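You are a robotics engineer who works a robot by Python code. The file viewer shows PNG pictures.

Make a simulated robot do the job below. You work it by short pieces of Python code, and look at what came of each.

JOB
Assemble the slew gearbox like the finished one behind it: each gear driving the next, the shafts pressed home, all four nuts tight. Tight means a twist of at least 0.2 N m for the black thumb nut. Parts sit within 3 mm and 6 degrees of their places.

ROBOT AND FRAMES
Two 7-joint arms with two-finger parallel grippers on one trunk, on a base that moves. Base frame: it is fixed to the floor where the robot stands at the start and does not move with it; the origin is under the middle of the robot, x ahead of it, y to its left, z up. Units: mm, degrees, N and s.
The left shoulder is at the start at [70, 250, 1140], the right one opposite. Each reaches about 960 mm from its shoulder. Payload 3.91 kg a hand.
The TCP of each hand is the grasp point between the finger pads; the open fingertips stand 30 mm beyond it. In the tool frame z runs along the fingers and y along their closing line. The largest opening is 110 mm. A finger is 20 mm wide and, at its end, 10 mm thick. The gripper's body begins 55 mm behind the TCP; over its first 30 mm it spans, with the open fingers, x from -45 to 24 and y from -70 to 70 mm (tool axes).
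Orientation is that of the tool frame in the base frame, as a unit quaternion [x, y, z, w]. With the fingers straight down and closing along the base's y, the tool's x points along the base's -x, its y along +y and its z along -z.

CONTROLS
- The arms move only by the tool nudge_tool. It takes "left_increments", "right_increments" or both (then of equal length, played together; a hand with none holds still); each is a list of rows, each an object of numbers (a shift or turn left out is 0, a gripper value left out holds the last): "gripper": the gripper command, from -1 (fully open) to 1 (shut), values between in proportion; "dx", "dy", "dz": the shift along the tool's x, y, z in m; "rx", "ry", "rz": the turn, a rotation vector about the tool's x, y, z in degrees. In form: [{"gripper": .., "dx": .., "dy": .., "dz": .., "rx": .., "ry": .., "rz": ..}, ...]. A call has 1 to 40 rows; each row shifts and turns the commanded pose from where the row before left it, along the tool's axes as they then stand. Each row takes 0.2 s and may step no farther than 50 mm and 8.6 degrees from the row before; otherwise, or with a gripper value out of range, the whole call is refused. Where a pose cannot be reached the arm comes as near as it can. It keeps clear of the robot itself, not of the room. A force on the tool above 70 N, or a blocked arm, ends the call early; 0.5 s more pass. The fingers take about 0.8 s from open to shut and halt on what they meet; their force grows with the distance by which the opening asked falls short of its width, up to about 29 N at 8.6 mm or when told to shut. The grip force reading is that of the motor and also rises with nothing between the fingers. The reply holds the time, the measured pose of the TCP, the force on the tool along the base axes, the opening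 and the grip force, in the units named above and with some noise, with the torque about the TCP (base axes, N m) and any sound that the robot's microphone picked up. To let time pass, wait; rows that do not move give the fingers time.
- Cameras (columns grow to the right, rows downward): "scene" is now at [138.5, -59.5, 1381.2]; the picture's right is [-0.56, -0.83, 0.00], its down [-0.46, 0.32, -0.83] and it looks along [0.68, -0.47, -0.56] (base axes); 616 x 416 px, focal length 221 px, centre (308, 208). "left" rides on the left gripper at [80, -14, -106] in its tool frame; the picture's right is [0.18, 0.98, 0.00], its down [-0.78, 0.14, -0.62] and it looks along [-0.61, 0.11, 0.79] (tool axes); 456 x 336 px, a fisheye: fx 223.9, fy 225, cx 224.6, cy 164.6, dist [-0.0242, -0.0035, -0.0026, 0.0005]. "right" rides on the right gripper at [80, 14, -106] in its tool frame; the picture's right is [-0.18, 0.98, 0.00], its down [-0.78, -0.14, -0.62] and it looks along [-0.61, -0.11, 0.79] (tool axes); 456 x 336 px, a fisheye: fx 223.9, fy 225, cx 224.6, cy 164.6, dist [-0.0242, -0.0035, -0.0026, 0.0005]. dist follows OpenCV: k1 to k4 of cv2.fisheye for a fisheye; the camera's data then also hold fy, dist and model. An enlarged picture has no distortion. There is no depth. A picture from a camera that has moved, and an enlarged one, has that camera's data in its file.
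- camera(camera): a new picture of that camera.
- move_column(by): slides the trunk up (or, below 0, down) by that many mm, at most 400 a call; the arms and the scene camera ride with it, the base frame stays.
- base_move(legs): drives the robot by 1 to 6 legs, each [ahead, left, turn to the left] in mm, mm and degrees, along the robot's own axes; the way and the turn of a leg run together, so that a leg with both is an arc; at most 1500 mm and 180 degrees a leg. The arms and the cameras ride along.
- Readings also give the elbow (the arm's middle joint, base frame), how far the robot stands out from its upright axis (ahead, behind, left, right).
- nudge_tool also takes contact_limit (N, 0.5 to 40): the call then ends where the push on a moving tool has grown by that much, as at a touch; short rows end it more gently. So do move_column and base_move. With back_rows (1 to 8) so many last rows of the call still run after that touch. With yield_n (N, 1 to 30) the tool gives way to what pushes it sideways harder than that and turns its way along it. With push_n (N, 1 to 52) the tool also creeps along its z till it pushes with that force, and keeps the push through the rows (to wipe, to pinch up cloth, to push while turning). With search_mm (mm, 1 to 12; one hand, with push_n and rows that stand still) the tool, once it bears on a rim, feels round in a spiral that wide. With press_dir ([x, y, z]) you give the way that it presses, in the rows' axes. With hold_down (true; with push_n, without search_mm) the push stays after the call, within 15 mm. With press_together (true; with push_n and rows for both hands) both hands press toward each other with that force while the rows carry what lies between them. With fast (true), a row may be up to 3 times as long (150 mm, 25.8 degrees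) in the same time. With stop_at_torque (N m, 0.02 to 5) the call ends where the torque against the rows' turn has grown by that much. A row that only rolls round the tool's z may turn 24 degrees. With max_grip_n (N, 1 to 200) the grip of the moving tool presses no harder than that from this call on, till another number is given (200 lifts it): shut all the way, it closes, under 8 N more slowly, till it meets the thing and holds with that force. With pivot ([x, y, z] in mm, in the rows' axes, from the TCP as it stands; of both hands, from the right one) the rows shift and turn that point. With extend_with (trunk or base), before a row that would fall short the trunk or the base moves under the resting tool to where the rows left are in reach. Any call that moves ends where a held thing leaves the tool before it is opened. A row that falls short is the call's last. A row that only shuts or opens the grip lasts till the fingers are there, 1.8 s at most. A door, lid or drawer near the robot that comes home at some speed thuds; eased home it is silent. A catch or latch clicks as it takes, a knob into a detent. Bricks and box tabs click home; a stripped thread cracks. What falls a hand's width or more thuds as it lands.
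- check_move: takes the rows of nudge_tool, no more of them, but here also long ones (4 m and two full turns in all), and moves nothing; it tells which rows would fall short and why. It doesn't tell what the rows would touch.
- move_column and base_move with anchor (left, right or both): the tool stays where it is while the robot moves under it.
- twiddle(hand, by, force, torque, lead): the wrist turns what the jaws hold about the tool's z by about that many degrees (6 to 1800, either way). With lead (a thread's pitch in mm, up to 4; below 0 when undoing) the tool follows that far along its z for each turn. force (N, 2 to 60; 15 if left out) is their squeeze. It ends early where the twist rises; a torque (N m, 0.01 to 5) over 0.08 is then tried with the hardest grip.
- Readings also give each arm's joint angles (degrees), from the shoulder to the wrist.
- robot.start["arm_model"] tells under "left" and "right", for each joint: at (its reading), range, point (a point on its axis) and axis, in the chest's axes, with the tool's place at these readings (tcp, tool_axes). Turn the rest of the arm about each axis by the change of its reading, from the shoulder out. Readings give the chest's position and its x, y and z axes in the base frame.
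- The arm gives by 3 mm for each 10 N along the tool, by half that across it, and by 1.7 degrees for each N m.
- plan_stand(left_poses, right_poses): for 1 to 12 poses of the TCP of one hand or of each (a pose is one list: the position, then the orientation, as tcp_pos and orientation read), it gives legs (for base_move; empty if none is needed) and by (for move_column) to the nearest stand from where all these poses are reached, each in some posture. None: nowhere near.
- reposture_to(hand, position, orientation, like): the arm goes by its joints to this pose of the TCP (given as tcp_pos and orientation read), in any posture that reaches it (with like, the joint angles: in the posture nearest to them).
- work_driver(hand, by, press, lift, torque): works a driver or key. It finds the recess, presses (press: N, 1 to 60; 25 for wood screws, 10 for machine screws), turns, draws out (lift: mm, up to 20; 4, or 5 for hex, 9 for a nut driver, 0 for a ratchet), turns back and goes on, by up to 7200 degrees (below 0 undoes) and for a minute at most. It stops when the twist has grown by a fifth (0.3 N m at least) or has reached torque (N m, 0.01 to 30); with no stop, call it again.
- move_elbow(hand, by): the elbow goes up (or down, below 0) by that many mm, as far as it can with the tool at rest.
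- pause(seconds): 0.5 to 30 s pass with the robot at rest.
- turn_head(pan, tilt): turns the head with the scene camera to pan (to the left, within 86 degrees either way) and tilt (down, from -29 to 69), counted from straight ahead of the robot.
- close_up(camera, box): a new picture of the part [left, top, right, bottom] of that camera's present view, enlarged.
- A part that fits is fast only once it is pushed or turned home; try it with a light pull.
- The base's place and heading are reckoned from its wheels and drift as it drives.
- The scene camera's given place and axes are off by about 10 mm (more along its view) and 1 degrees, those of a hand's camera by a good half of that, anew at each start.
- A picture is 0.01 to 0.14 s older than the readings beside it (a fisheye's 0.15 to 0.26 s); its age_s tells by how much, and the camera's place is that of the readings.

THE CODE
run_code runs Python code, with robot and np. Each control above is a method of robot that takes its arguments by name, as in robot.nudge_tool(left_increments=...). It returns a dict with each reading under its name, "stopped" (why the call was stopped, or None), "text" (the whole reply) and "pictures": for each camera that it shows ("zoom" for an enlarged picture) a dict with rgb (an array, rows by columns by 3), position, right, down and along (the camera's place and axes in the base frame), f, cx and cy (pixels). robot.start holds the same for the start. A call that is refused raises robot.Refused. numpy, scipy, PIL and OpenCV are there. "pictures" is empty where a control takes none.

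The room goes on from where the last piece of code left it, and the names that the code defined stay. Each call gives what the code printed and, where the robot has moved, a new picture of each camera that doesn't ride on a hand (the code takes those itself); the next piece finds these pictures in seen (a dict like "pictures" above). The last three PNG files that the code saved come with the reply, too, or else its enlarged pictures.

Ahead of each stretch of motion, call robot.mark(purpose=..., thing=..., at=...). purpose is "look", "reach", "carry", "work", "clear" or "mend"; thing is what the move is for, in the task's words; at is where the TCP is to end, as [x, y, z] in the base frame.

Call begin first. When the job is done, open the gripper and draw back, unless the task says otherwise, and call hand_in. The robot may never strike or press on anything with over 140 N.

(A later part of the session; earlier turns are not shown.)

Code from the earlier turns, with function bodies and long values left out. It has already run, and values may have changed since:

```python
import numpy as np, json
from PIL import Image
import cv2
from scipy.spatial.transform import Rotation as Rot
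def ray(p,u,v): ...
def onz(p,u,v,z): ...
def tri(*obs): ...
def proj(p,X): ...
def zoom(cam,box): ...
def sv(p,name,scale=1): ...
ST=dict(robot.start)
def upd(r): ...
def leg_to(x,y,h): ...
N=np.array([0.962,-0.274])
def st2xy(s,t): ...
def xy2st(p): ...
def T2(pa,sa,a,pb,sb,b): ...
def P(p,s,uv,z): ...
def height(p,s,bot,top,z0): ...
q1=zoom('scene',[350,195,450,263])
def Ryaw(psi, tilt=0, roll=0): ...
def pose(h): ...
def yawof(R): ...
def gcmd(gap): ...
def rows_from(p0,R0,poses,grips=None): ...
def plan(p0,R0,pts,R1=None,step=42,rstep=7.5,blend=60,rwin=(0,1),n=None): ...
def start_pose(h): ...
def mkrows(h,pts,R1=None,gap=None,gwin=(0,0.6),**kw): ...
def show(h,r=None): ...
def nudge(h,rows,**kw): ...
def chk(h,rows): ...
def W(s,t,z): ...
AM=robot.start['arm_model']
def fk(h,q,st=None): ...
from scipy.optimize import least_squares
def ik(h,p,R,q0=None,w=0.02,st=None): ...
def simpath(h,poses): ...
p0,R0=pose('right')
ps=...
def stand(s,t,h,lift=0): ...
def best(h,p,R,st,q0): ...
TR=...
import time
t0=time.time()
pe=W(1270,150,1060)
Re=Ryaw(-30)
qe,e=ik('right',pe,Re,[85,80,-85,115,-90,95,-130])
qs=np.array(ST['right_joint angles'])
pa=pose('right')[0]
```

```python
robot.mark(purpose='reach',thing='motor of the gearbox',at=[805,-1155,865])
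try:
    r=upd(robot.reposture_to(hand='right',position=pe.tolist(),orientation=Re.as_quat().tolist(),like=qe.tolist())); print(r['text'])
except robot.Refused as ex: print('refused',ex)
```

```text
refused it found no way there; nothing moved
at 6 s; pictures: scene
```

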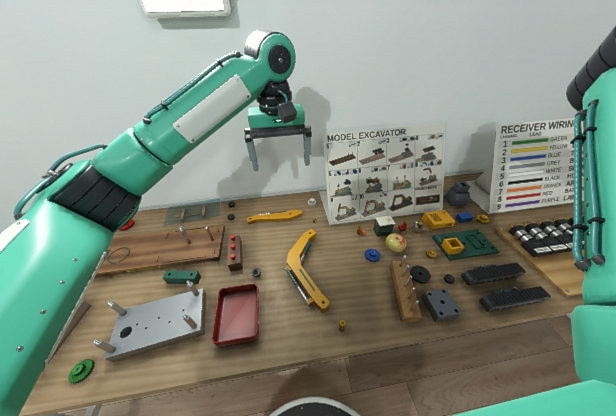

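```python
def emul(p,R,st):
    # a pose as wanted from stand st -> the same pose relative to the chest as it stands now
    Ca=np.array(st['chest axes']).T; Cn=np.array(ST['chest axes']).T
    M=Cn@Ca.T
    return M@(np.array(p,float)-np.array(st['chest position']))+np.array(ST['chest position']), Rot.from_matrix(M)*R
def chkseq(h,seq,verbose=True):
    p0,R0=pose(h); r=robot.check_move(**{h+'_increments':rows_from(p0,R0,seq)}); return r['text']
for L in (0,100,200,300):
  for yw in (-30,):
    s0=stand(792,-277,-16,L); s1=stand(650,-365,-5,L)
    seq=[emul(W(1300,100,1050),Ryaw(yw),s0),emul([805,-1155,985],Ryaw(yw),s0),emul([805,-1155,865],Ryaw(yw),s0),emul(W(1200,200,1000),Ryaw(yw),s0),emul(W(800,150,1000),Ryaw(yw),s1),emul(W(435,112,1000),Ryaw(-16),s1),emul(W(435,112,865),Ryaw(-16),s1)]
    print(L,yw,chkseq('right',seq))
```

```text
0 -30 right hand would fall short: row 4, 5, 6, 7 (row 4: the arm would meet the robot's body; short by 9.0 mm and 0.0 degrees; another posture of the arm reaches the last pose; with extend_with the robot looks for a place from which the rows are in reach)
100 -30 right hand would fall short: row 5, 6, 7 (row 5: the arm would meet the robot's body; short by 116.0 mm and 8.0 degrees; another posture of the arm reaches the last pose; with extend_with the robot looks for a place from which the rows are in reach)
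200 -30 right hand would fall short: row 5, 6, 7 (row 5: the arm would meet the robot's body; short by 101.0 mm and 7.0 degrees; another posture of the arm reaches the last pose; with extend_with the robot looks for a place from which the rows are in reach)
300 -30 right hand would fall short: row 5, 6, 7 (row 5: joint 2, 3 at its end (1 is at the shoulder); short by 79.0 mm and 5.0 degrees; another posture of the arm reaches the last pose; with extend_with the robot looks for a place from which the rows are in reach)
at 6 s; pictures: scene
```

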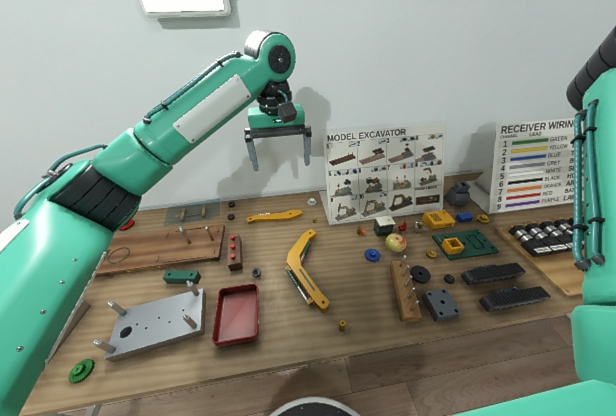

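```python
from scipy.optimize import minimize
rg=np.array(AM['right']['range'],float)
qs=np.array(ST['right_joint angles']); pa=fk('right',qs)[0]
def evalq(qe):
    pe,Re,pts=fk('right',qe); d=pe-pa; dev=0; zmin=1e9; ez=1e9
    for f in np.linspace(0.1,1,10):
        p,R,pp=fk('right',qs+(qe-qs)*f); u=np.clip((p-pa)@d/(d@d),0,1); dev=max(dev,np.linalg.norm(p-pa-u*d)); zmin=min(zmin,p[2]); ez=min(ez,pp[3][2])
    sh,el,wr=pts[1],pts[3],pts[5]; a=(wr-sh)/np.linalg.norm(wr-sh); v=el-sh-((el-sh)@a)*a
    dn=np.array([0,0,-1.])+a*a[2]; dn/=np.linalg.norm(dn); out=np.cross(dn,a)
    sw=np.degrees(np.arctan2(v@out,v@dn))   # 0 elbow down, + toward the right of the reach
    return pe,Re,dev,zmin,ez,sw
print(evalq(qs+1e-3)[-1], evalq(qe)[-1])
def cost(qe):
    pe,Re,dev,zmin,ez,sw=evalq(qe); st=xy2st(pe); tilt=np.degrees(np.arccos(-Re.as_matrix()[2,2]))
    sgn=np.sign(SW0)
    return (max(0,dev-170))**2+(max(0,990-pe[2]))**2+(max(0,min(pe[2],pa[2])-35-zmin))**2+max(0,980-ez)**2+25*max(0,30-sw*sgn)**2+max(0,st[1]-280)**2+0.002*np.sum((np.r_[st,pe[2]]-[1260,250,1020])**2)+0.2*tilt**2
SW0=evalq(qe)[-1]
res=[]
for q0 in ([70,50,-30,50,-40,100,-60],[80,70,-50,30,-60,90,-100],[100,40,-30,40,-30,100,0]):
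    s=minimize(cost,np.array(q0,float),bounds=[(a+8,b-8) for a,b in rg],method='L-BFGS-B',options=dict(maxiter=60))
    pe_,Re_,dev,zmin,ez,sw=evalq(s.x); print(s.x,'cost %.0f'%s.fun,xy2st(pe_),'z %.0f dev %.0f zmin %.0f ez %.0f sw %.0f'%(pe_[2],dev,zmin,ez,sw),Re_.as_matrix()[:,2],'yaw %.0f'%yawof(Re_)); res.append(s.x)
```

```text
-106.3962437146788 79.83590713233981
[107.1  40.  -26.2 136.  -16.5 107.  -60. ] cost 557 [1006.8 -124.2] z 1262 dev 171 zmin 1151 ez 1248 sw 48 [-0.1  0.2 -1. ] yaw -8
[ 152.3   69.2  119.3  135.3   73.   106.9 -100.1] cost 1105473 [1222.2   -0.3] z 981 dev 110 zmin 929 ez 1246 sw 180 [0.9 0.  0.4] yaw 99
[107.1  40.  -26.3 136.  -16.5 107.  135.7] cost 557 [1006.9 -124.1] z 1262 dev 171 zmin 1151 ez 1248 sw 48 [-0.1  0.2 -1. ] yaw 156
at 6 s; pictures: none, as the robot has not moved
```

```python
pe=W(1260,150,1060); Re=Ryaw(-30)
qe,e=ik('right',pe,Re,[85,80,-85,115,-90,95,-130])
def arc(qm_off,n=12):
    out=[]
    for f in np.linspace(0,1,n+1)[1:]:
        p,R,pp=fk('right',qs+(qe-qs)*f+4*f*(1-f)*np.array(qm_off,float)); out.append((p,R))
    return out
s0=stand(792,-277,-16,0); s1=stand(650,-365,-5,0)
tail=[(np.array([805,-1155,985.]),Ryaw(-30)),(np.array([805,-1155,865.]),Ryaw(-30)),(W(1200,200,1000),Ryaw(-30)),emul(W(800,150,1000),Ryaw(-30),s1),emul(W(435,112,1000),Ryaw(-16),s1),emul(W(435,112,865),Ryaw(-16),s1)]
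for off in ([0]*7,[-30,0,0,0,0,15,0],[-50,0,0,-20,0,15,0],[-40,0,0,-50,0,15,0],[0,-15,0,10,0,10,0]):
    a=arc(off); p,R=a[5]; print(off,xy2st(p),'%.0f'%p[2],R.as_matrix()[:,2],'\n   ',chkseq('right',a+tail))
```

```text
[0, 0, 0, 0, 0, 0, 0] [1101.3 -192.9] 1418 [ 0.   0.8 -0.6] 
    right hand would fall short: row 17, 18 (row 17: the arm would meet the other arm; short by 180.0 mm and 7.0 degrees; another posture of the arm reaches the last pose; with extend_with the robot looks for a place from which the rows are in reach)
[-30, 0, 0, 0, 0, 15, 0] [1129.3  -52.3] 1332 [-0.3  0.7 -0.6] 
    right hand would fall short: row 17, 18 (row 17: the arm would meet the other arm; short by 179.0 mm and 7.0 degrees; another posture of the arm reaches the last pose; with extend_with the robot looks for a place from which the rows are in reach)
[-50, 0, 0, -20, 0, 15, 0] [1198.6   91.7] 1304 [-0.3  0.9 -0.2] 
    right hand would fall short: row 17, 18 (row 17: the arm would meet the other arm; short by 59.0 mm and 2.0 degrees; another posture of the arm reaches the last pose; with extend_with the robot looks for a place from which the rows are in reach)
[-40, 0, 0, -50, 0, 15, 0] [1336.5  166.9] 1364 [-0.1  1.   0.2] 
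    right hand would fall short: row 17, 18 (row 17: the arm would meet the other arm; short by 177.0 mm and 6.0 degrees; another posture of the arm reaches the last pose; with extend_with the robot looks for a place from which the rows are in reach)
[0, -15, 0, 10, 0, 10, 0] [1070.6 -173.7] 1342 [-0.   0.5 -0.9] 
    right hand would fall short: row 17, 18 (row 17: the arm would meet the other arm; short by 175.0 mm and 7.0 degrees; another posture of the arm reaches the last pose; with extend_with the robot looks for a place from which the rows are in reach)
at 6 s; pictures: scene
```

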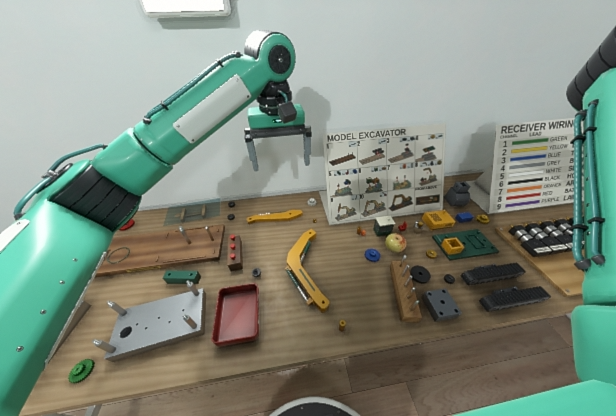

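```python
def resample(dense,step=44,rstep=7.5):
    P_=np.array([p for p,R in dense]); Rs=Rot.concatenate([R for p,R in dense])
    dl=np.maximum(np.linalg.norm(np.diff(P_,axis=0),axis=1)/step,np.degrees((Rs[:-1].inv()*Rs[1:]).magnitude())/rstep)+1e-9
    L=np.r_[0,np.cumsum(dl)]
    from scipy.spatial.transform import Slerp
    sl=Slerp(L,Rs)
    for n in range(1,41):
        w=np.minimum(np.minimum(np.arange(1,n+1),np.arange(n,0,-1))/3.,1)
        if L[-1]*w.max()/w.sum()<=1: break
    u=np.minimum(np.cumsum(w)/w.sum()*L[-1],L[-1])
    return [(np.array([np.interp(x,L,P_[:,k]) for k in range(3)]),sl(x)) for x in u]
def bez(p0,R0,pm,Rm,p1,R1):
    r1=(R0.inv()*R1).as_rotvec(); rm=(R0.inv()*Rm).as_rotvec(); out=[]
    for f in np.linspace(0,1,40):
        b=4*f*(1-f)
        out.append((p0+(p1-p0)*f+b*(pm-(p0+p1)/2),R0*Rot.from_rotvec(r1*f+b*(rm-r1/2))))
    return out
p0,R0=pose('right')
tail2=tail[:4]
for pm,lean in [((1080,-150,1330),25),((1080,-130,1270),15),((1090,-100,1230),10),((1100,-80,1180),0),((1150,-80,1250),15),((1060,-60,1150),0)]:
    Rm=Rot.from_rotvec(np.radians(lean)*np.r_[N,0])*Ryaw(-23)
    ps=resample(bez(p0,R0,W(*pm),Rm,pe,Re)); print(pm,lean,Rm.as_matrix()[:,2],len(ps),chkseq('right',ps+tail2))
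```

```text
(1080, -150, 1330) 25 [ 0.1  0.4 -0.9] 24 right hand would fall short: row 11, 12, 13, 14, 15, 16, 17, 18, 19, 20, 21, 27, 28 (row 11: the arm would meet the robot's body; short by 13.0 mm and 1.0 degrees; another posture of the arm reaches the last pose; with extend_with the robot looks for a place from which the rows are in reach)
(1080, -130, 1270) 15 [ 0.1  0.2 -1. ] 22 right hand would fall short: row 11, 12, 13, 14, 15, 16, 17, 18, 19, 20, 21, 22, 23, 24, 25, 26 (row 11: the arm would meet the robot's body; short by 4.0 mm and 0.0 degrees; another posture of the arm reaches the last pose; with extend_with the robot looks for a place from which the rows are in reach)
(1090, -100, 1230) 10 [ 0.   0.2 -1. ] 21 right hand would fall short: row 10, 11, 12, 13, 14, 15, 16, 17, 18, 19, 20, 24, 25 (row 10: the arm would meet the robot's body; short by 38.0 mm and 1.0 degrees; another posture of the arm reaches the last pose; with extend_with the robot looks for a place from which the rows are in reach)
(1100, -80, 1180) 0 [ 0.  0. -1.] 19 right hand would fall short: row 8, 9, 10, 11, 12, 13, 14, 15, 16, 17, 18, 19, 20, 21, 22, 23 (row 8: joint 4 at its end (1 is at the shoulder); short by 16.0 mm and 0.0 degrees; another posture of the arm reaches the last pose; with extend_with the robot looks for a place from which the rows are in reach)
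(1150, -80, 1250) 15 [ 0.1  0.2 -1. ] 19 right hand would fall short: row 10, 11, 12, 13, 14, 15, 16, 17, 22, 23 (row 10: the arm would meet the robot's body; short by 7.0 mm and 0.0 degrees; another posture of the arm reaches the last pose; with extend_with the robot looks for a place from which the rows are in reach)
(1060, -60, 1150) 0 [ 0.  0. -1.] 20 right hand would fall short: row 7, 8, 9, 10, 11, 12, 13, 14, 15, 16, 17, 18, 19, 23, 24 (row 7: joint 4 at its end (1 is at the shoulder); short by 17.0 mm and 0.0 degrees; another posture of the arm reaches the last pose; with extend_with the robot looks for a place from which the rows are in reach)
at 6 s; pictures: scene
```

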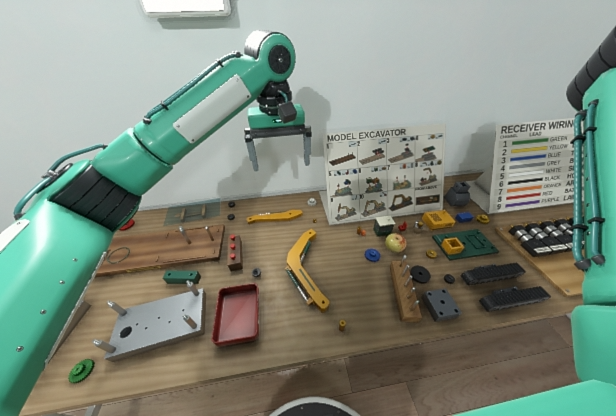

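```python
cands={}
for off in ([0,-15,0,10,0,10,0],[-15,-8,0,5,0,14,0],[-30,0,0,0,0,15,0],[-25,-8,0,5,0,15,0]):
    d=arc(off,40); e0=p0-fk('right',qs)[0]
    dense=[(p0,R0)]+[(p+e0*(1-(i+1)/40),R) for i,(p,R) in enumerate(d)]
    ps=resample(dense,step=47,rstep=8.2); cands[tuple(off)]=ps
    Pp=np.array([p for p,R in ps])
    print(off,len(ps),'len %.0f'%np.linalg.norm(np.diff(Pp,axis=0),axis=1).sum(),'zmax %.0f'%Pp[:,2].max(),'tmax %.0f'%max(xy2st(p)[1] for p in Pp),chkseq('right',ps+tail2))
```

```text
[0, -15, 0, 10, 0, 10, 0] 26 len 1094 zmax 1340 tmax 155 every row is in reach
[-15, -8, 0, 5, 0, 14, 0] 25 len 1021 zmax 1348 tmax 151 every row is in reach
[-30, 0, 0, 0, 0, 15, 0] 24 len 977 zmax 1356 tmax 150 every row is in reach
[-25, -8, 0, 5, 0, 15, 0] 24 len 984 zmax 1337 tmax 150 every row is in reach
at 6 s; pictures: scene
```

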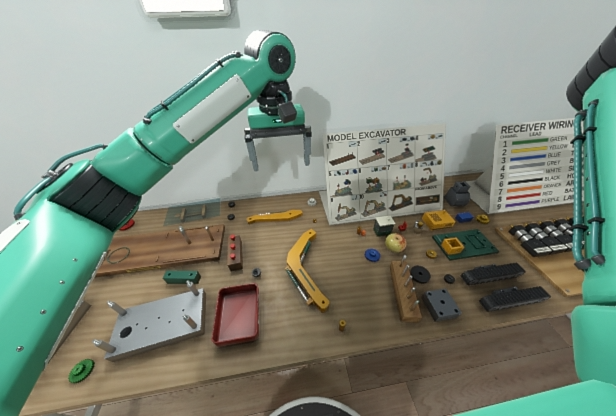

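```python
def snap(h,box=None):
    p=robot.camera(camera=h)['pictures'][h] if box is None else zoom(h,box)
    p=dict(p); p['hand']=h; return p
FING={}
for h,boxes in (('right',([100,115,170,185],[290,85,360,155])),('left',([95,95,165,165],[280,120,350,190]))):
    FING[h]=[snap(h,b) for b in boxes]
im=np.vstack([np.hstack([p['rgb'] for p in FING[h]]) for h in ('right','left')]); Image.fromarray(im).save('a.png')
r=robot.close_up(camera='right',box=[100,115,170,185]); print(r.keys()); print(r['text'])
```

```text
dict_keys(['stopped', 'text', '5.19 times; it has an f, cx and cy of its own', 'pictures'])
5.19 times; it has an f, cx and cy of its own
at 6 s; pictures: a.png
```

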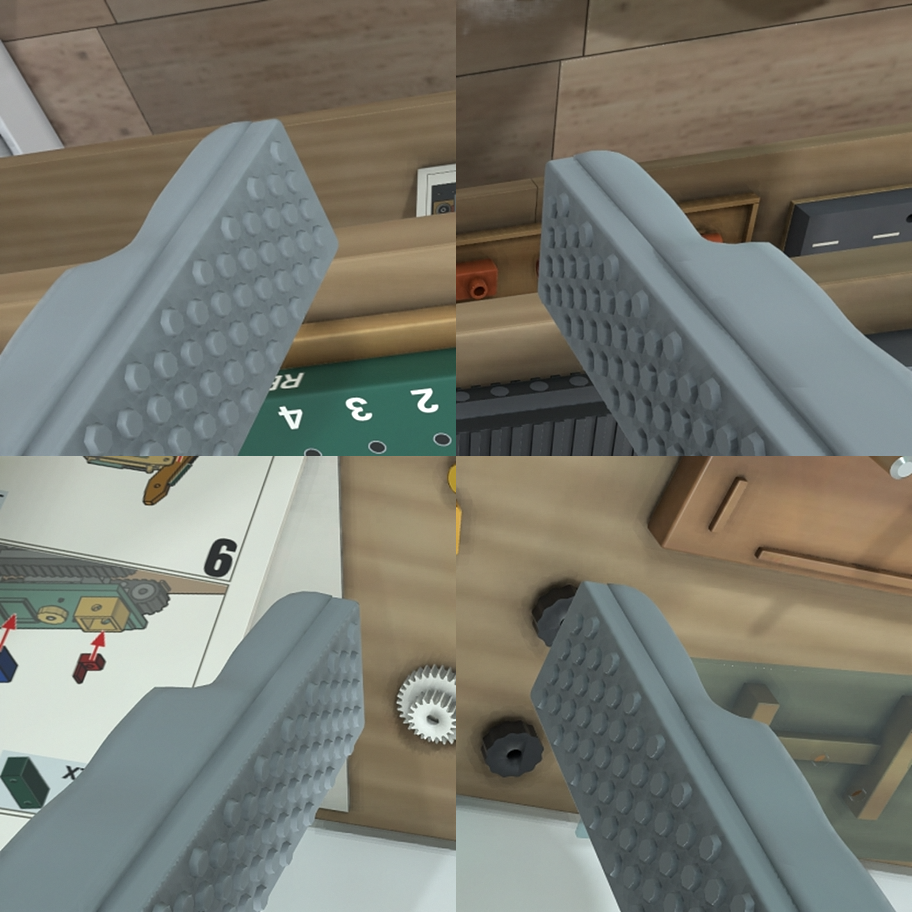

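```python
ps=cands[(-25,-8,0,5,0,15,0)]; n=len(ps)
rowsR=rows_from(p0,R0,ps,[gcmd(110+(34-110)*min(1,(i+1)/(0.8*n))) for i in range(n)])
pl,Rl=emul(W(200,130,1030),Ryaw(-100,tilt=25),s1); print(xy2st(pl),pl,yawof(Rl))
rowsL=mkrows('left',[W(560,230,1100),pl],Rl,gap=40,n=n)
r=robot.check_move(left_increments=rowsL,right_increments=rowsR); print(r['text'])
if r['text'].startswith('every'):
    robot.mark(purpose='reach',thing='motor of the gearbox',at=[805,-1155,865])
    r=upd(robot.nudge_tool(left_increments=rowsL,right_increments=rowsR)); print(r['text'])
```

```text
[442.7 290.5] [1019.1 -369.2 1028.5] -110.6468668212665
every row is in reach
t: 12.7
left_tcp_pos: [1019.4, -368.6, 1029.3]
left_orientation: [0.803, 0.555, -0.18, 0.121]
left_force: [-0.5, 0.6, -0.1]
left_torque: [-0.03, 0.0, 0.03]
left_finger_gap: 40.4
left_gripper_force: 0.2
left_joint angles: [75.8, 63.0, -61.5, 96.9, 107.8, -94.3, -59.1]
left_elbow: [790.9, -44.2, 1099.5]
right_tcp_pos: [654.6, -1112.1, 1061.1]
right_orientation: [0.257, 0.966, -0.001, 0.001]
right_force: [-0.4, -0.7, -0.3]
right_torque: [-0.02, 0.04, 0.0]
right_finger_gap: 34.7
right_gripper_force: 0.0
right_joint angles: [69.2, 85.2, -49.2, 118.9, -81.8, 108.3, -131.6]
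right_elbow: [315.9, -1205.6, 1133.6]
left joints allow a turn about the tool's z of: [110.0, -230.0]
right joints allow a turn about the tool's z of: [300.0, -40.0]
trunk travel left (down, up): [-575.0, 365.0]
robot x, y, heading: [375.6, -550.0, -15.9]
stands out: [636.0, 290.0, 678.0, 722.0]
chest position: [378.2, -549.7, 1137.9]
chest axes: [[0.9625, -0.2713, -0.0029], [0.2713, 0.9625, 0.0002], [0.0027, -0.001, 1.0]]
head pan, tilt: [-10.1, 41.9]
at 13 s; pictures: scene
```

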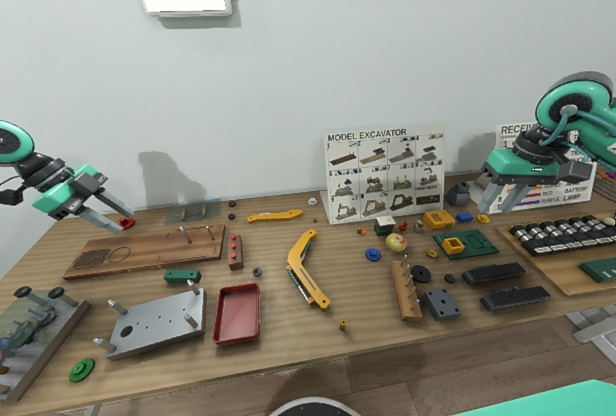

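```python
S3=seen['scene']
RA=snap('right'); sv(RA,'a.png',2)
ra1=snap('right',[90,20,230,160]); sv(ra1,'b.png',2)
ra2=snap('right',[200,20,340,160]); sv(ra2,'c.png',2)
VIEWS={'right':[],'left':[]}
def tiles(h,size=110,x0=40,x1=420,y0=0,y1=190):
    out=[]
    for y in np.linspace(y0,y1-size,2):
        for x in np.linspace(x0,x1-size,4):
            out.append(snap(h,[x,y,x+size,y+size]))
    return out
VIEWS['right'].append(dict(name='A',tiles=tiles('right'),full=RA))
```

```text
at 13 s; pictures: a.png, b.png, c.png
```

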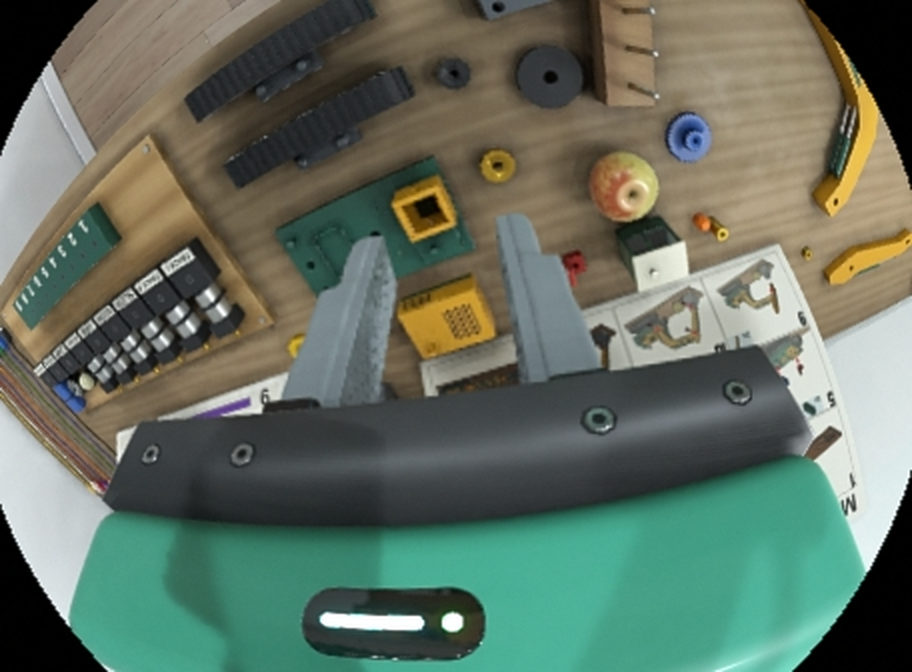

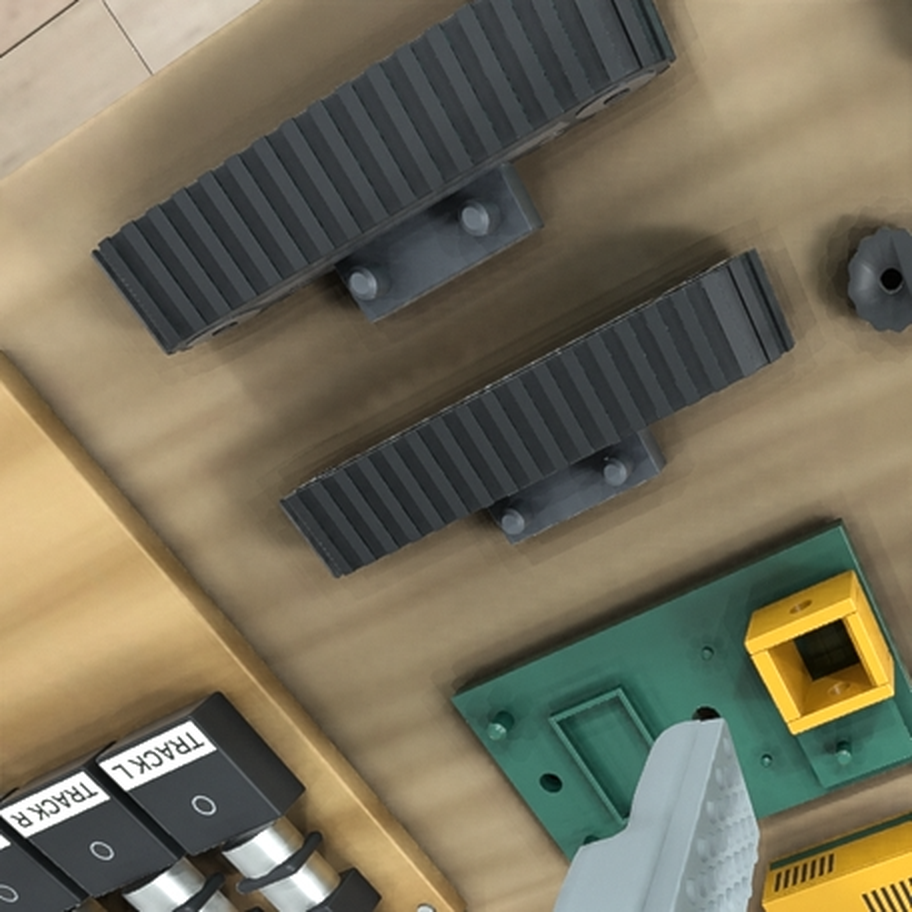

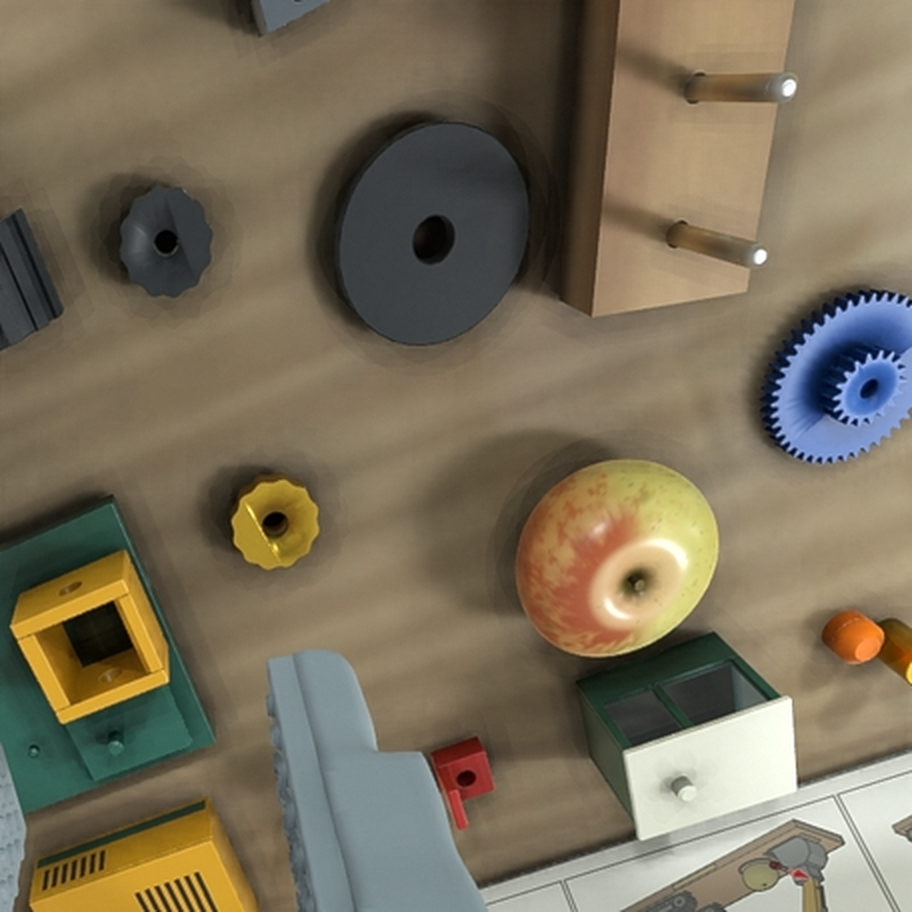

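```python
LA=snap('left'); sv(LA,'a.png',2)
VIEWS['left'].append(dict(name='A',tiles=tiles('left'),full=LA))
t1=zoom('scene',[0,270,120,410]); sv(t1,'b.png',1.7)
t2=zoom('scene',[50,190,250,300]); sv(t2,'c.png',1.7)
```

```text
at 13 s; pictures: a.png, b.png, c.png
```

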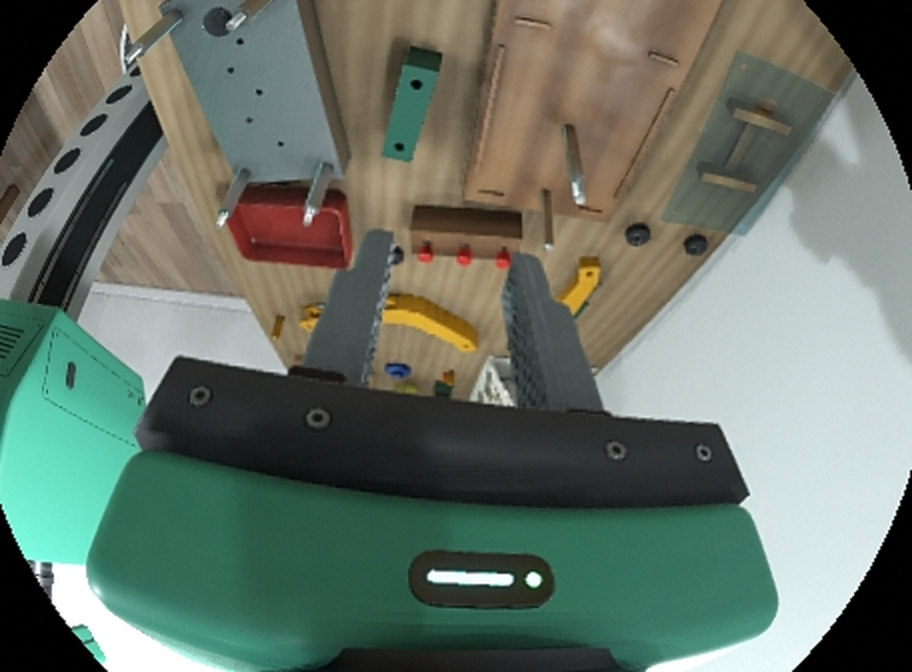

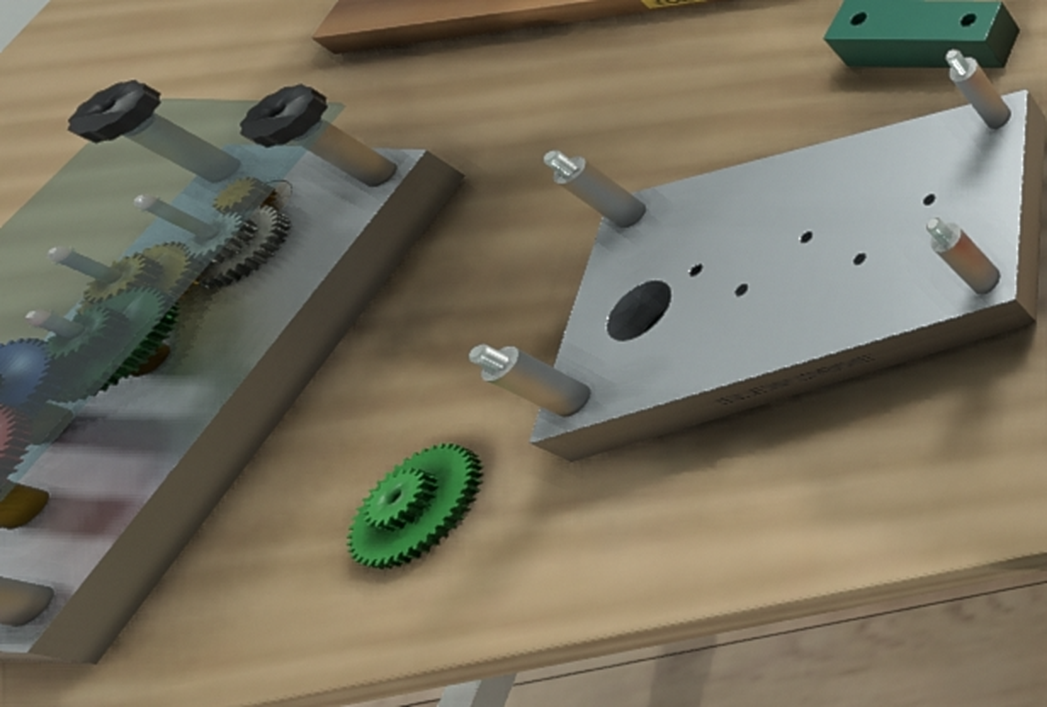

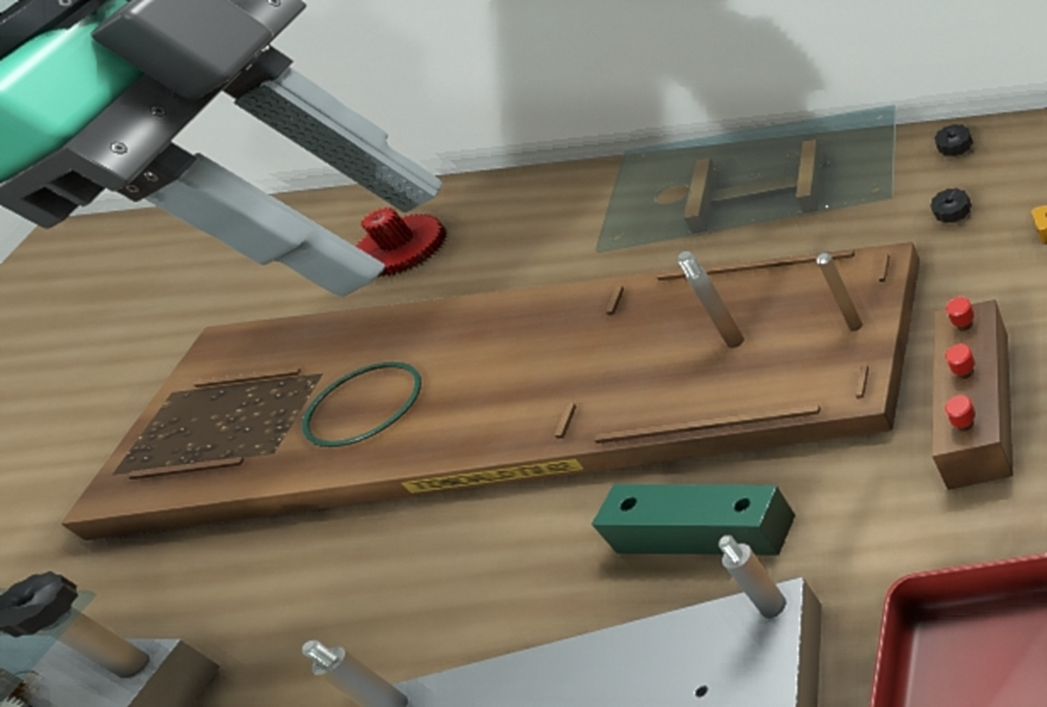

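```python
rows=mkrows('right',[[800,-1150,965]],Ryaw(-40))
r=chk('right',rows)
if r['text'].startswith('every'):
    nudge('right',rows); print(ST['right_joint angles'],ST['right_elbow'])
RB=snap('right'); sv(RB,'a.png',2)
VIEWS['right'].append(dict(name='B',tiles=tiles('right'),full=RB))
rb1=snap('right',[30,60,190,220]); sv(rb1,'b.png',2)
rb2=snap('right',[190,45,270,125]); sv(rb2,'c.png',2)
```

```text
every row is in reach
right t 14.7 pos [  804.7 -1149.7   964.8] yaw -39.99 lean [-0.18  0.19] F [0.0, -1.4, -0.1] T [-0.01, 0.0, 0.0] gap 34.7 gf 0.1 stopped: None
[66.6, 65.3, -56.6, 95.8, -98.5, 102.6, -129.1] [440.5, -1197.2, 1082.1]
at 15 s; pictures: scene, a.png, b.png, c.png
```

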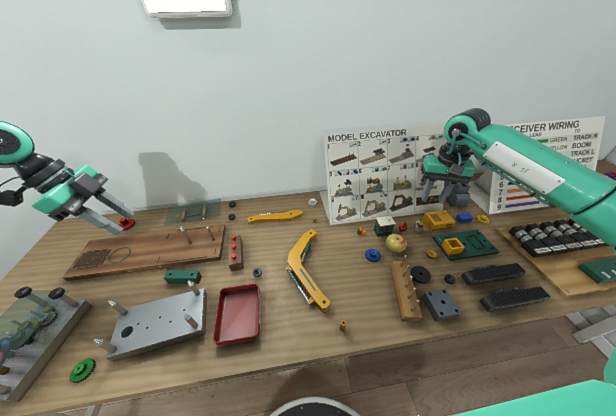

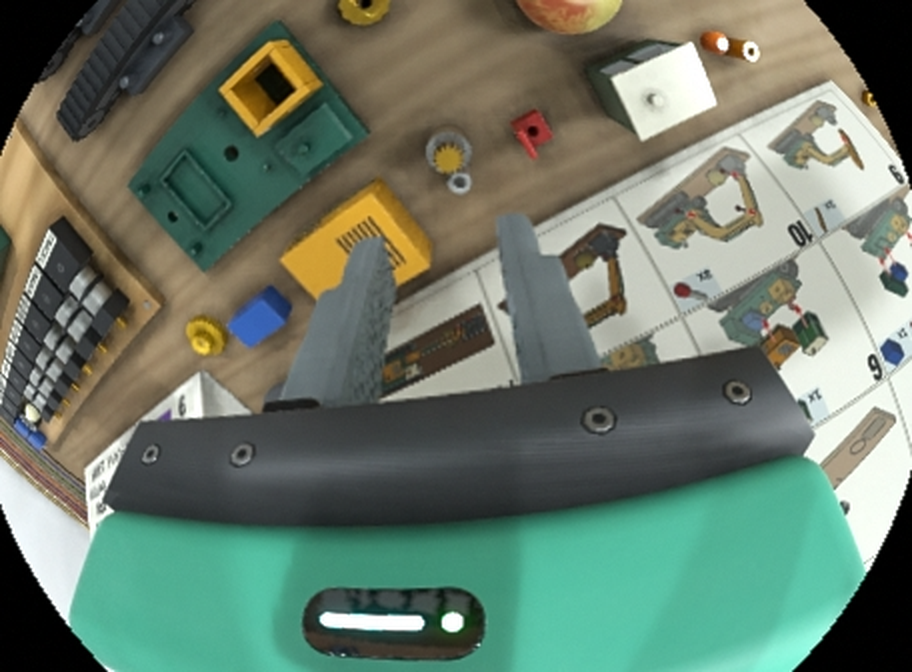

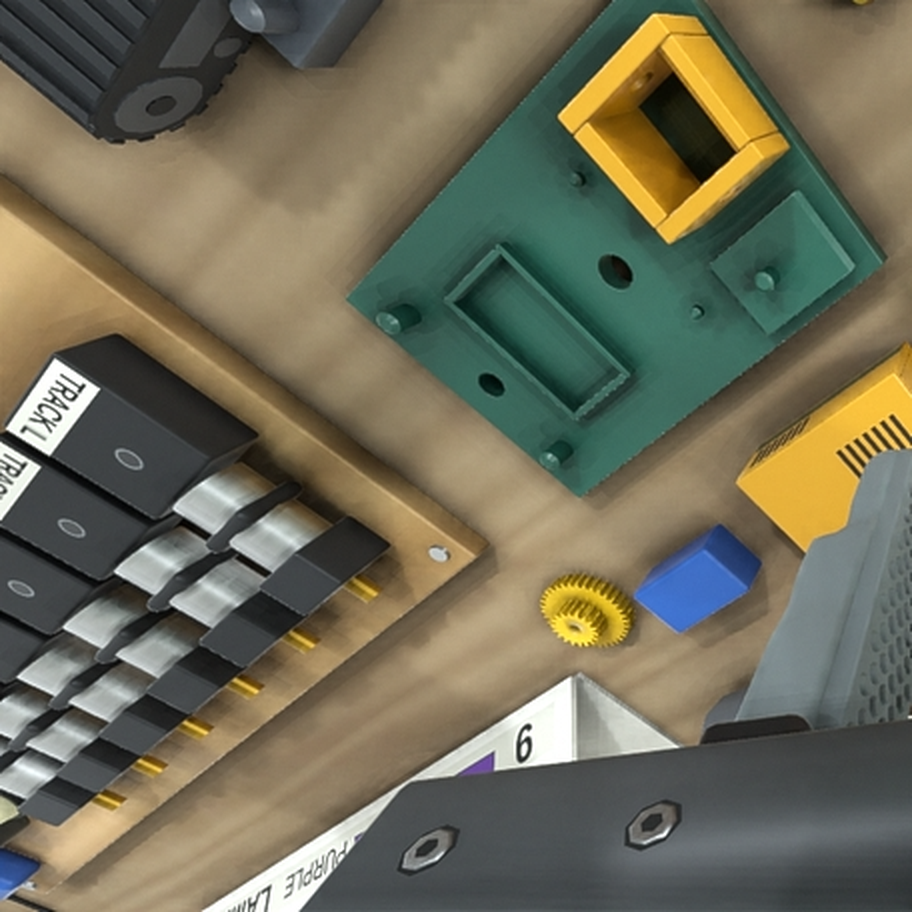

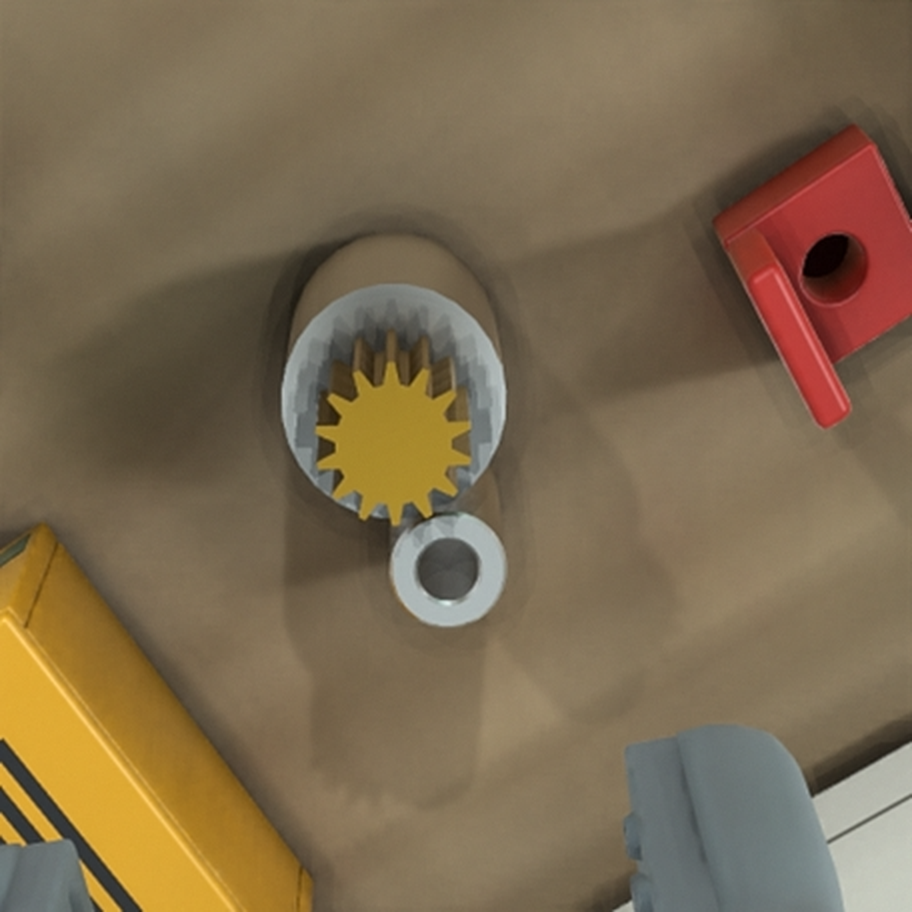

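```python
def camR(p):
    M=np.stack([p['right'],p['down'],p['along']],1).astype(float); U,_,Vt=np.linalg.svd(M); return U@Vt
MNT={}
for h,pic in (('right',R0 if False else None),('left',None)): pass
def nominal_mount(h):
    # average camera axes in the tool frame from all views with known tool pose
    s=-1 if h=='right' else 1
    al=np.array([-80,s*14,106.]); 
    return np.array([80,-s*14,-106.])
pR,RR=pose('right'); print(RR.inv().apply(RB['position']-pR)); 
with np.printoptions(precision=4): print(RR.as_matrix().T@camR(RB)); print(pose('left')[1].as_matrix().T@camR(LA))
def ortho(view,z=807,res=0.33,half=230,center=None):
    tl=view['tiles']; c=np.array(tl[0]['position'],float)
    if center is None:
        o,d=ray(view['full'],225,90); center=(o+d*(z-o[2])/d[2])[:2]
    n=int(2*half/res); g=(np.arange(n)-n/2)*res
    X,Y=np.meshgrid(center[0]+g,center[1]-g); Pw=np.stack([X,Y,np.full_like(X,z)],-1)-c
    out=np.zeros((n,n,3),np.uint8); bestw=np.zeros((n,n))
    for p in tl:
        cc=Pw@camR(p); zz=np.maximum(cc[...,2],1e-6)
        u=(p['f']*cc[...,0]/zz+p['cx']).astype(np.float32); v=(p['f']*cc[...,1]/zz+p['cy']).astype(np.float32)
        H_,W_=p['rgb'].shape[:2]
        w=np.minimum(np.minimum(u,W_-1-u),np.minimum(v,H_-1-v))*(cc[...,2]>1)
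        im=cv2.remap(p['rgb'],np.clip(u,-5,2000),np.clip(v,-5,2000),cv2.INTER_CUBIC); m=w>bestw; out[m]=im[m]; bestw[m]=w[m]
    def back(uv):
        uv=np.atleast_2d(uv); Q=np.stack([center[0]+(uv[:,0]-n/2)*res,center[1]-(uv[:,1]-n/2)*res,np.full(len(uv),z)],1)-c
        d=Q@camR(tl[0]); return d/np.linalg.norm(d,axis=1)[:,None]
    return out,back,bestw>0
oa,_,_=ortho(VIEWS['right'][0],center=[760,-1150]); ob,_,_=ortho(VIEWS['right'][1],center=[760,-1150])
Image.fromarray(np.hstack([oa,ob])).resize((1400,700)).save('a.png')
print([ (t['position'],t['along']) for t in VIEWS['right'][1]['tiles'][:3]])
```

```text
[  78.3   14.6 -104.5]
[[-0.1766 -0.7761 -0.6054]
 [ 0.9843 -0.139  -0.109 ]
 [ 0.0004 -0.6152  0.7884]]
[[ 0.1798 -0.7746 -0.6064]
 [ 0.9837  0.1416  0.1108]
 [ 0.0001 -0.6164  0.7874]]
[(array([  754.4, -1088.5,  1069.7]), array([ 0.4, -0.5, -0.8])), (array([  754.4, -1088.5,  1069.7]), array([ 0.4, -0.5, -0.8])), (array([  754.4, -1088.5,  1069.7]), array([ 0.4, -0.5, -0.8]))]
at 15 s; pictures: a.png
```

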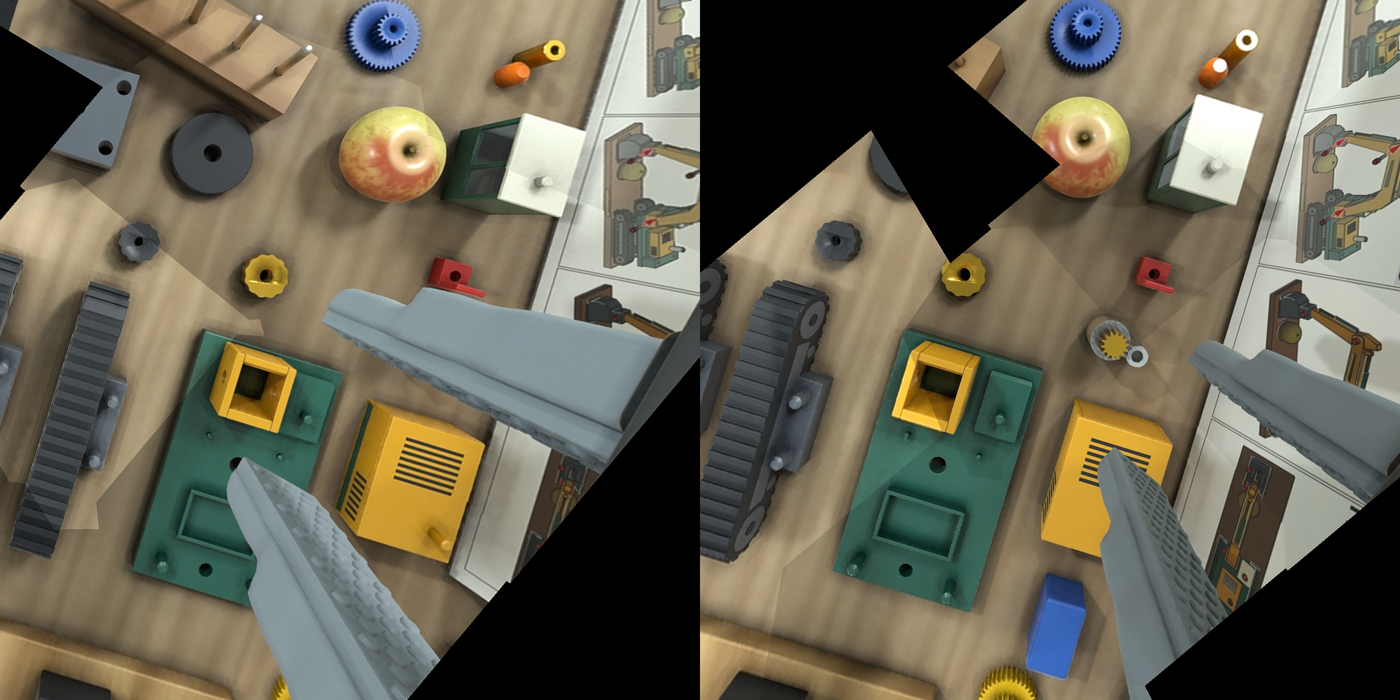

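```python
for i in range(4):
    r=upd(robot.pause(seconds=0.5)); 
    for h in ('right','left'):
        c=snap(h); p,R=pose(h)
        with np.printoptions(precision=4): print(h,p,ST[h+'_orientation'],c['position'],c['along'],np.round(R.inv().apply(c['position']-p),1))
```

```text
right [  804.7 -1149.6   965. ] [0.342, 0.94, 0.0, -0.001] [  754.3 -1088.4  1069.9] [ 0.3923 -0.4701 -0.7906] [  78.1   14.4 -104.8]
left [1019.2 -368.3 1029.6] [0.803, 0.555, -0.18, 0.121] [1047.6 -254.5 1090.7] [-0.2119 -0.8638 -0.4571] [  79.7  -14.1 -104.6]
right [  804.6 -1149.6   965. ] [0.342, 0.94, 0.0, -0.002] [  754.2 -1088.5  1069.9] [ 0.3921 -0.4701 -0.7907] [  78.3   14.3 -104.6]
left [1019.2 -368.4 1029.6] [0.803, 0.555, -0.18, 0.121] [1047.6 -254.6 1090.7] [-0.212  -0.8638 -0.4571] [  79.7  -14.1 -104.6]
right [  804.6 -1149.7   965. ] [0.342, 0.94, 0.0, -0.002] [  754.2 -1088.5  1069.8] [ 0.3921 -0.4701 -0.7907] [  78.3   14.4 -104.5]
left [1019.2 -368.4 1029.6] [0.803, 0.555, -0.18, 0.121] [1047.6 -254.6 1090.7] [-0.212  -0.8638 -0.4571] [  79.7  -14.1 -104.6]
right [  804.6 -1149.7   965. ] [0.342, 0.94, 0.0, -0.002] [  754.2 -1088.5  1069.8] [ 0.3921 -0.4701 -0.7907] [  78.3   14.4 -104.5]
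left [1019.2 -368.4 1029.6] [0.803, 0.555, -0.18, 0.121] [1047.6 -254.5 1090.7] [-0.2119 -0.8638 -0.4571] [  79.8  -14.2 -104.6]
at 17 s; pictures: scene
```

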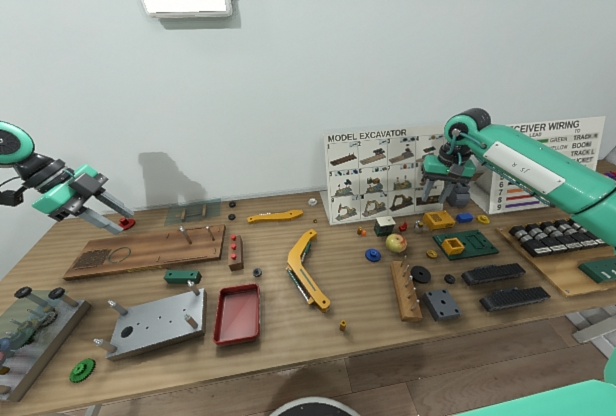

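```python
VIEWS['right'][1]['tcp']=pose('right'); VIEWS['right'][0]['tcp']=(np.array([654.6,-1112.1,1061.1]),Rot.from_quat([0.257,0.966,-0.001,0.001]))
sift=cv2.SIFT_create(nfeatures=6000,contrastThreshold=0.015)
clahe=cv2.createCLAHE(2.0,(8,8))
def feats(view,z=807,res=0.33,half=260):
    o,back,m=ortho(view,z,res,half)
    g=clahe.apply(cv2.cvtColor(o,cv2.COLOR_RGB2GRAY)); m=cv2.erode(m.astype(np.uint8),np.ones((15,15)))
    k,d=sift.detectAndCompute(g,m)
    view['dirs']=back(np.array([x.pt for x in k])-0.25); view['desc']=d; view['ang']=np.array([x.angle for x in k])
    view['c']=np.array(view['tiles'][0]['position'],float); view['R']=camR(view['tiles'][0])
def match(va,vb,ratio=0.8,tol=4.0):
    mm=cv2.BFMatcher().knnMatch(va['desc'],vb['desc'],k=2)
    mm=[a for a,b in mm if a.distance<ratio*b.distance]
    ia=np.array([m.queryIdx for m in mm],int); ib=np.array([m.trainIdx for m in mm],int)
    if len(ia)==0: return np.zeros((0,3)),np.zeros((0,3))
    da,db=va['dirs'][ia],vb['dirs'][ib]
    X,e=tri2(va['c'],da@va['R'].T,vb['c'],db@vb['R'].T)
    dang=np.abs((va['ang'][ia]-vb['ang'][ib]+180)%360-180)
    ok=(np.abs(e)<tol)&(X[:,2]>785)&(X[:,2]<1000)&(dang<30)&(np.sum(da*db,1)<np.cos(np.radians(1.0)))
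    return da[ok],db[ok]
def tri2(ca,da,cb,db):
    n=np.cross(da,db); nn=np.linalg.norm(n,axis=1); w=cb-ca
    ta=np.sum(np.cross(w,db)*n,1)/nn**2; tb=np.sum(np.cross(w,da)*n,1)/nn**2
    return (ca+da*ta[:,None]+cb+db*tb[:,None])/2, (n@w)/nn
for v in VIEWS['right']: feats(v); print(len(v['dirs']))
va,vb=VIEWS['right'][:2]
da,db=match(va,vb); X,e=tri2(va['c'],da@va['R'].T,vb['c'],db@vb['R'].T); print(len(da),np.percentile(e,[10,50,90]),np.percentile(X[:,2],[5,25,50,75,95]))
def f(x):
    Rb=Rot.from_rotvec(x[:3]/1000).as_matrix(); Ra=Rot.from_rotvec(x[3:6]/1000).as_matrix()
    X,e=tri2(va['c'],da@Ra.T@va['R'].T,vb['c'],db@Rb.T@vb['R'].T); return e
s=least_squares(lambda x:f(np.r_[x,x]),np.zeros(3),loss='cauchy',f_scale=0.15); print('common rot mrad',s.x,np.median(np.abs(s.fun)))
s=least_squares(f,np.zeros(6),loss='cauchy',f_scale=0.15); print('free',s.x,np.median(np.abs(s.fun)))
```

```text
5904
5914
127 [-0.   1.1  1.9] [806.4 825.9 832.  837.1 841. ]
common rot mrad [ 1.  13.9 21.9] 0.16749443830998798
free [ -6.3  -5.2  -8.2  -6.3  -0.9 -10. ] 0.12210927191522074
at 17 s; pictures: none, as the robot has not moved
```

```python
NOM={'right':(np.array([80,14,-106.]),np.array([[-0.1775,-0.7754,-0.6060],[0.9841,-0.1398,-0.1093],[0.0,-0.6158,0.7879]])),
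     'left':(np.array([80,-14,-106.]),np.array([[0.1775,-0.7754,-0.6060],[0.9841,0.1398,0.1093],[0.0,-0.6158,0.7879]]))}
for h in NOM:
    U,_,Vt=np.linalg.svd(NOM[h][1]); NOM[h]=(NOM[h][0],U@Vt)
CORN={'right':[(0,(277,121),(10,-55,30)),(0,(338,245),(-10,-55,30)),(1,(94,163),(10,55,30)),(1,(83,297),(-10,55,30))],
      'left':[(0,(357,146),(10,-55,30)),(0,(364,266),(-10,-55,30)),(1,(129,127),(10,55,30)),(1,(75,241),(-10,55,30))]}
def cdir(p,u,v): d=np.array([(u-p['cx'])/p['f'],(v-p['cy'])/p['f'],1]); return d/np.linalg.norm(d)
for h in CORN:
    c,Rm=NOM[h]
    for i,uv,X in CORN[h]:
        d=Rm@cdir(FING[h][i],*uv); print(h,X,'ray at z=30:',c+d*(30-c[2])/d[2])
print(rb2['f'])
def circ(p,s,pts,z):
    Q=np.array([P(p,s,uv,z)[:2] for uv in pts]); A=np.c_[2*Q,np.ones(len(Q))]; x=np.linalg.lstsq(A,(Q**2).sum(1),rcond=None)[0]
    return x[:2],2*np.sqrt(x[2]+x[:2]@x[:2])
for z in (840,845,850):
    print(z,'pinion',circ(rb2,2,[(316,431),(471,426),(392,361),(397,526),(318,466),(470,461)],z),'can',circ(rb2,2,[(282,400),(506,400),(394,284)],z-16),'tube',circ(rb2,2,[(391,570),(507,570),(448,512),(447,627)],z-10))
print(T2(q1,1.7,(738,293),rb2,2,(394,443)),T2(q1,1.7,(708,275),rb2,2,(448,570)))
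```

```text
right (10, -55, 30) ray at z=30: [ 18.3 -59.7  30. ]
right (-10, -55, 30) ray at z=30: [ -1.8 -59.5  30. ]
right (10, 55, 30) ray at z=30: [18.3 58.6 30. ]
right (-10, 55, 30) ray at z=30: [-2.2 58.2 30. ]
left (10, -55, 30) ray at z=30: [ 12.5 -54.8  30. ]
left (-10, -55, 30) ray at z=30: [ -5.7 -54.6  30. ]
left (10, 55, 30) ray at z=30: [12.1 55.9 30. ]
left (-10, 55, 30) ray at z=30: [-7.1 55.8 30. ]
1072.2
840 pinion (array([  796.6, -1139.7]), np.float64(16.389235115959533)) can (array([  796.8, -1139.9]), np.float64(24.550685188254228)) tube (array([  811.8, -1148.4]), np.float64(12.955938168597873))
845 pinion (array([  795.6, -1138.6]), np.float64(16.03248206600327)) can (array([  795.9, -1138.9]), np.float64(24.05107824478072)) tube (array([  810.6, -1147.1]), np.float64(12.685684973814466))
850 pinion (array([  794.7, -1137.5]), np.float64(15.675729015865986)) can (array([  795.1, -1137.8]), np.float64(23.551471301736097)) tube (array([  809.4, -1145.9]), np.float64(12.415431778629586))
(array([  791.3, -1133.2,   868.1]), [0.0, 0.0]) (array([  805.6, -1141. ,   858.7]), [0.7, 0.7])
at 17 s; pictures: none, as the robot has not moved
```

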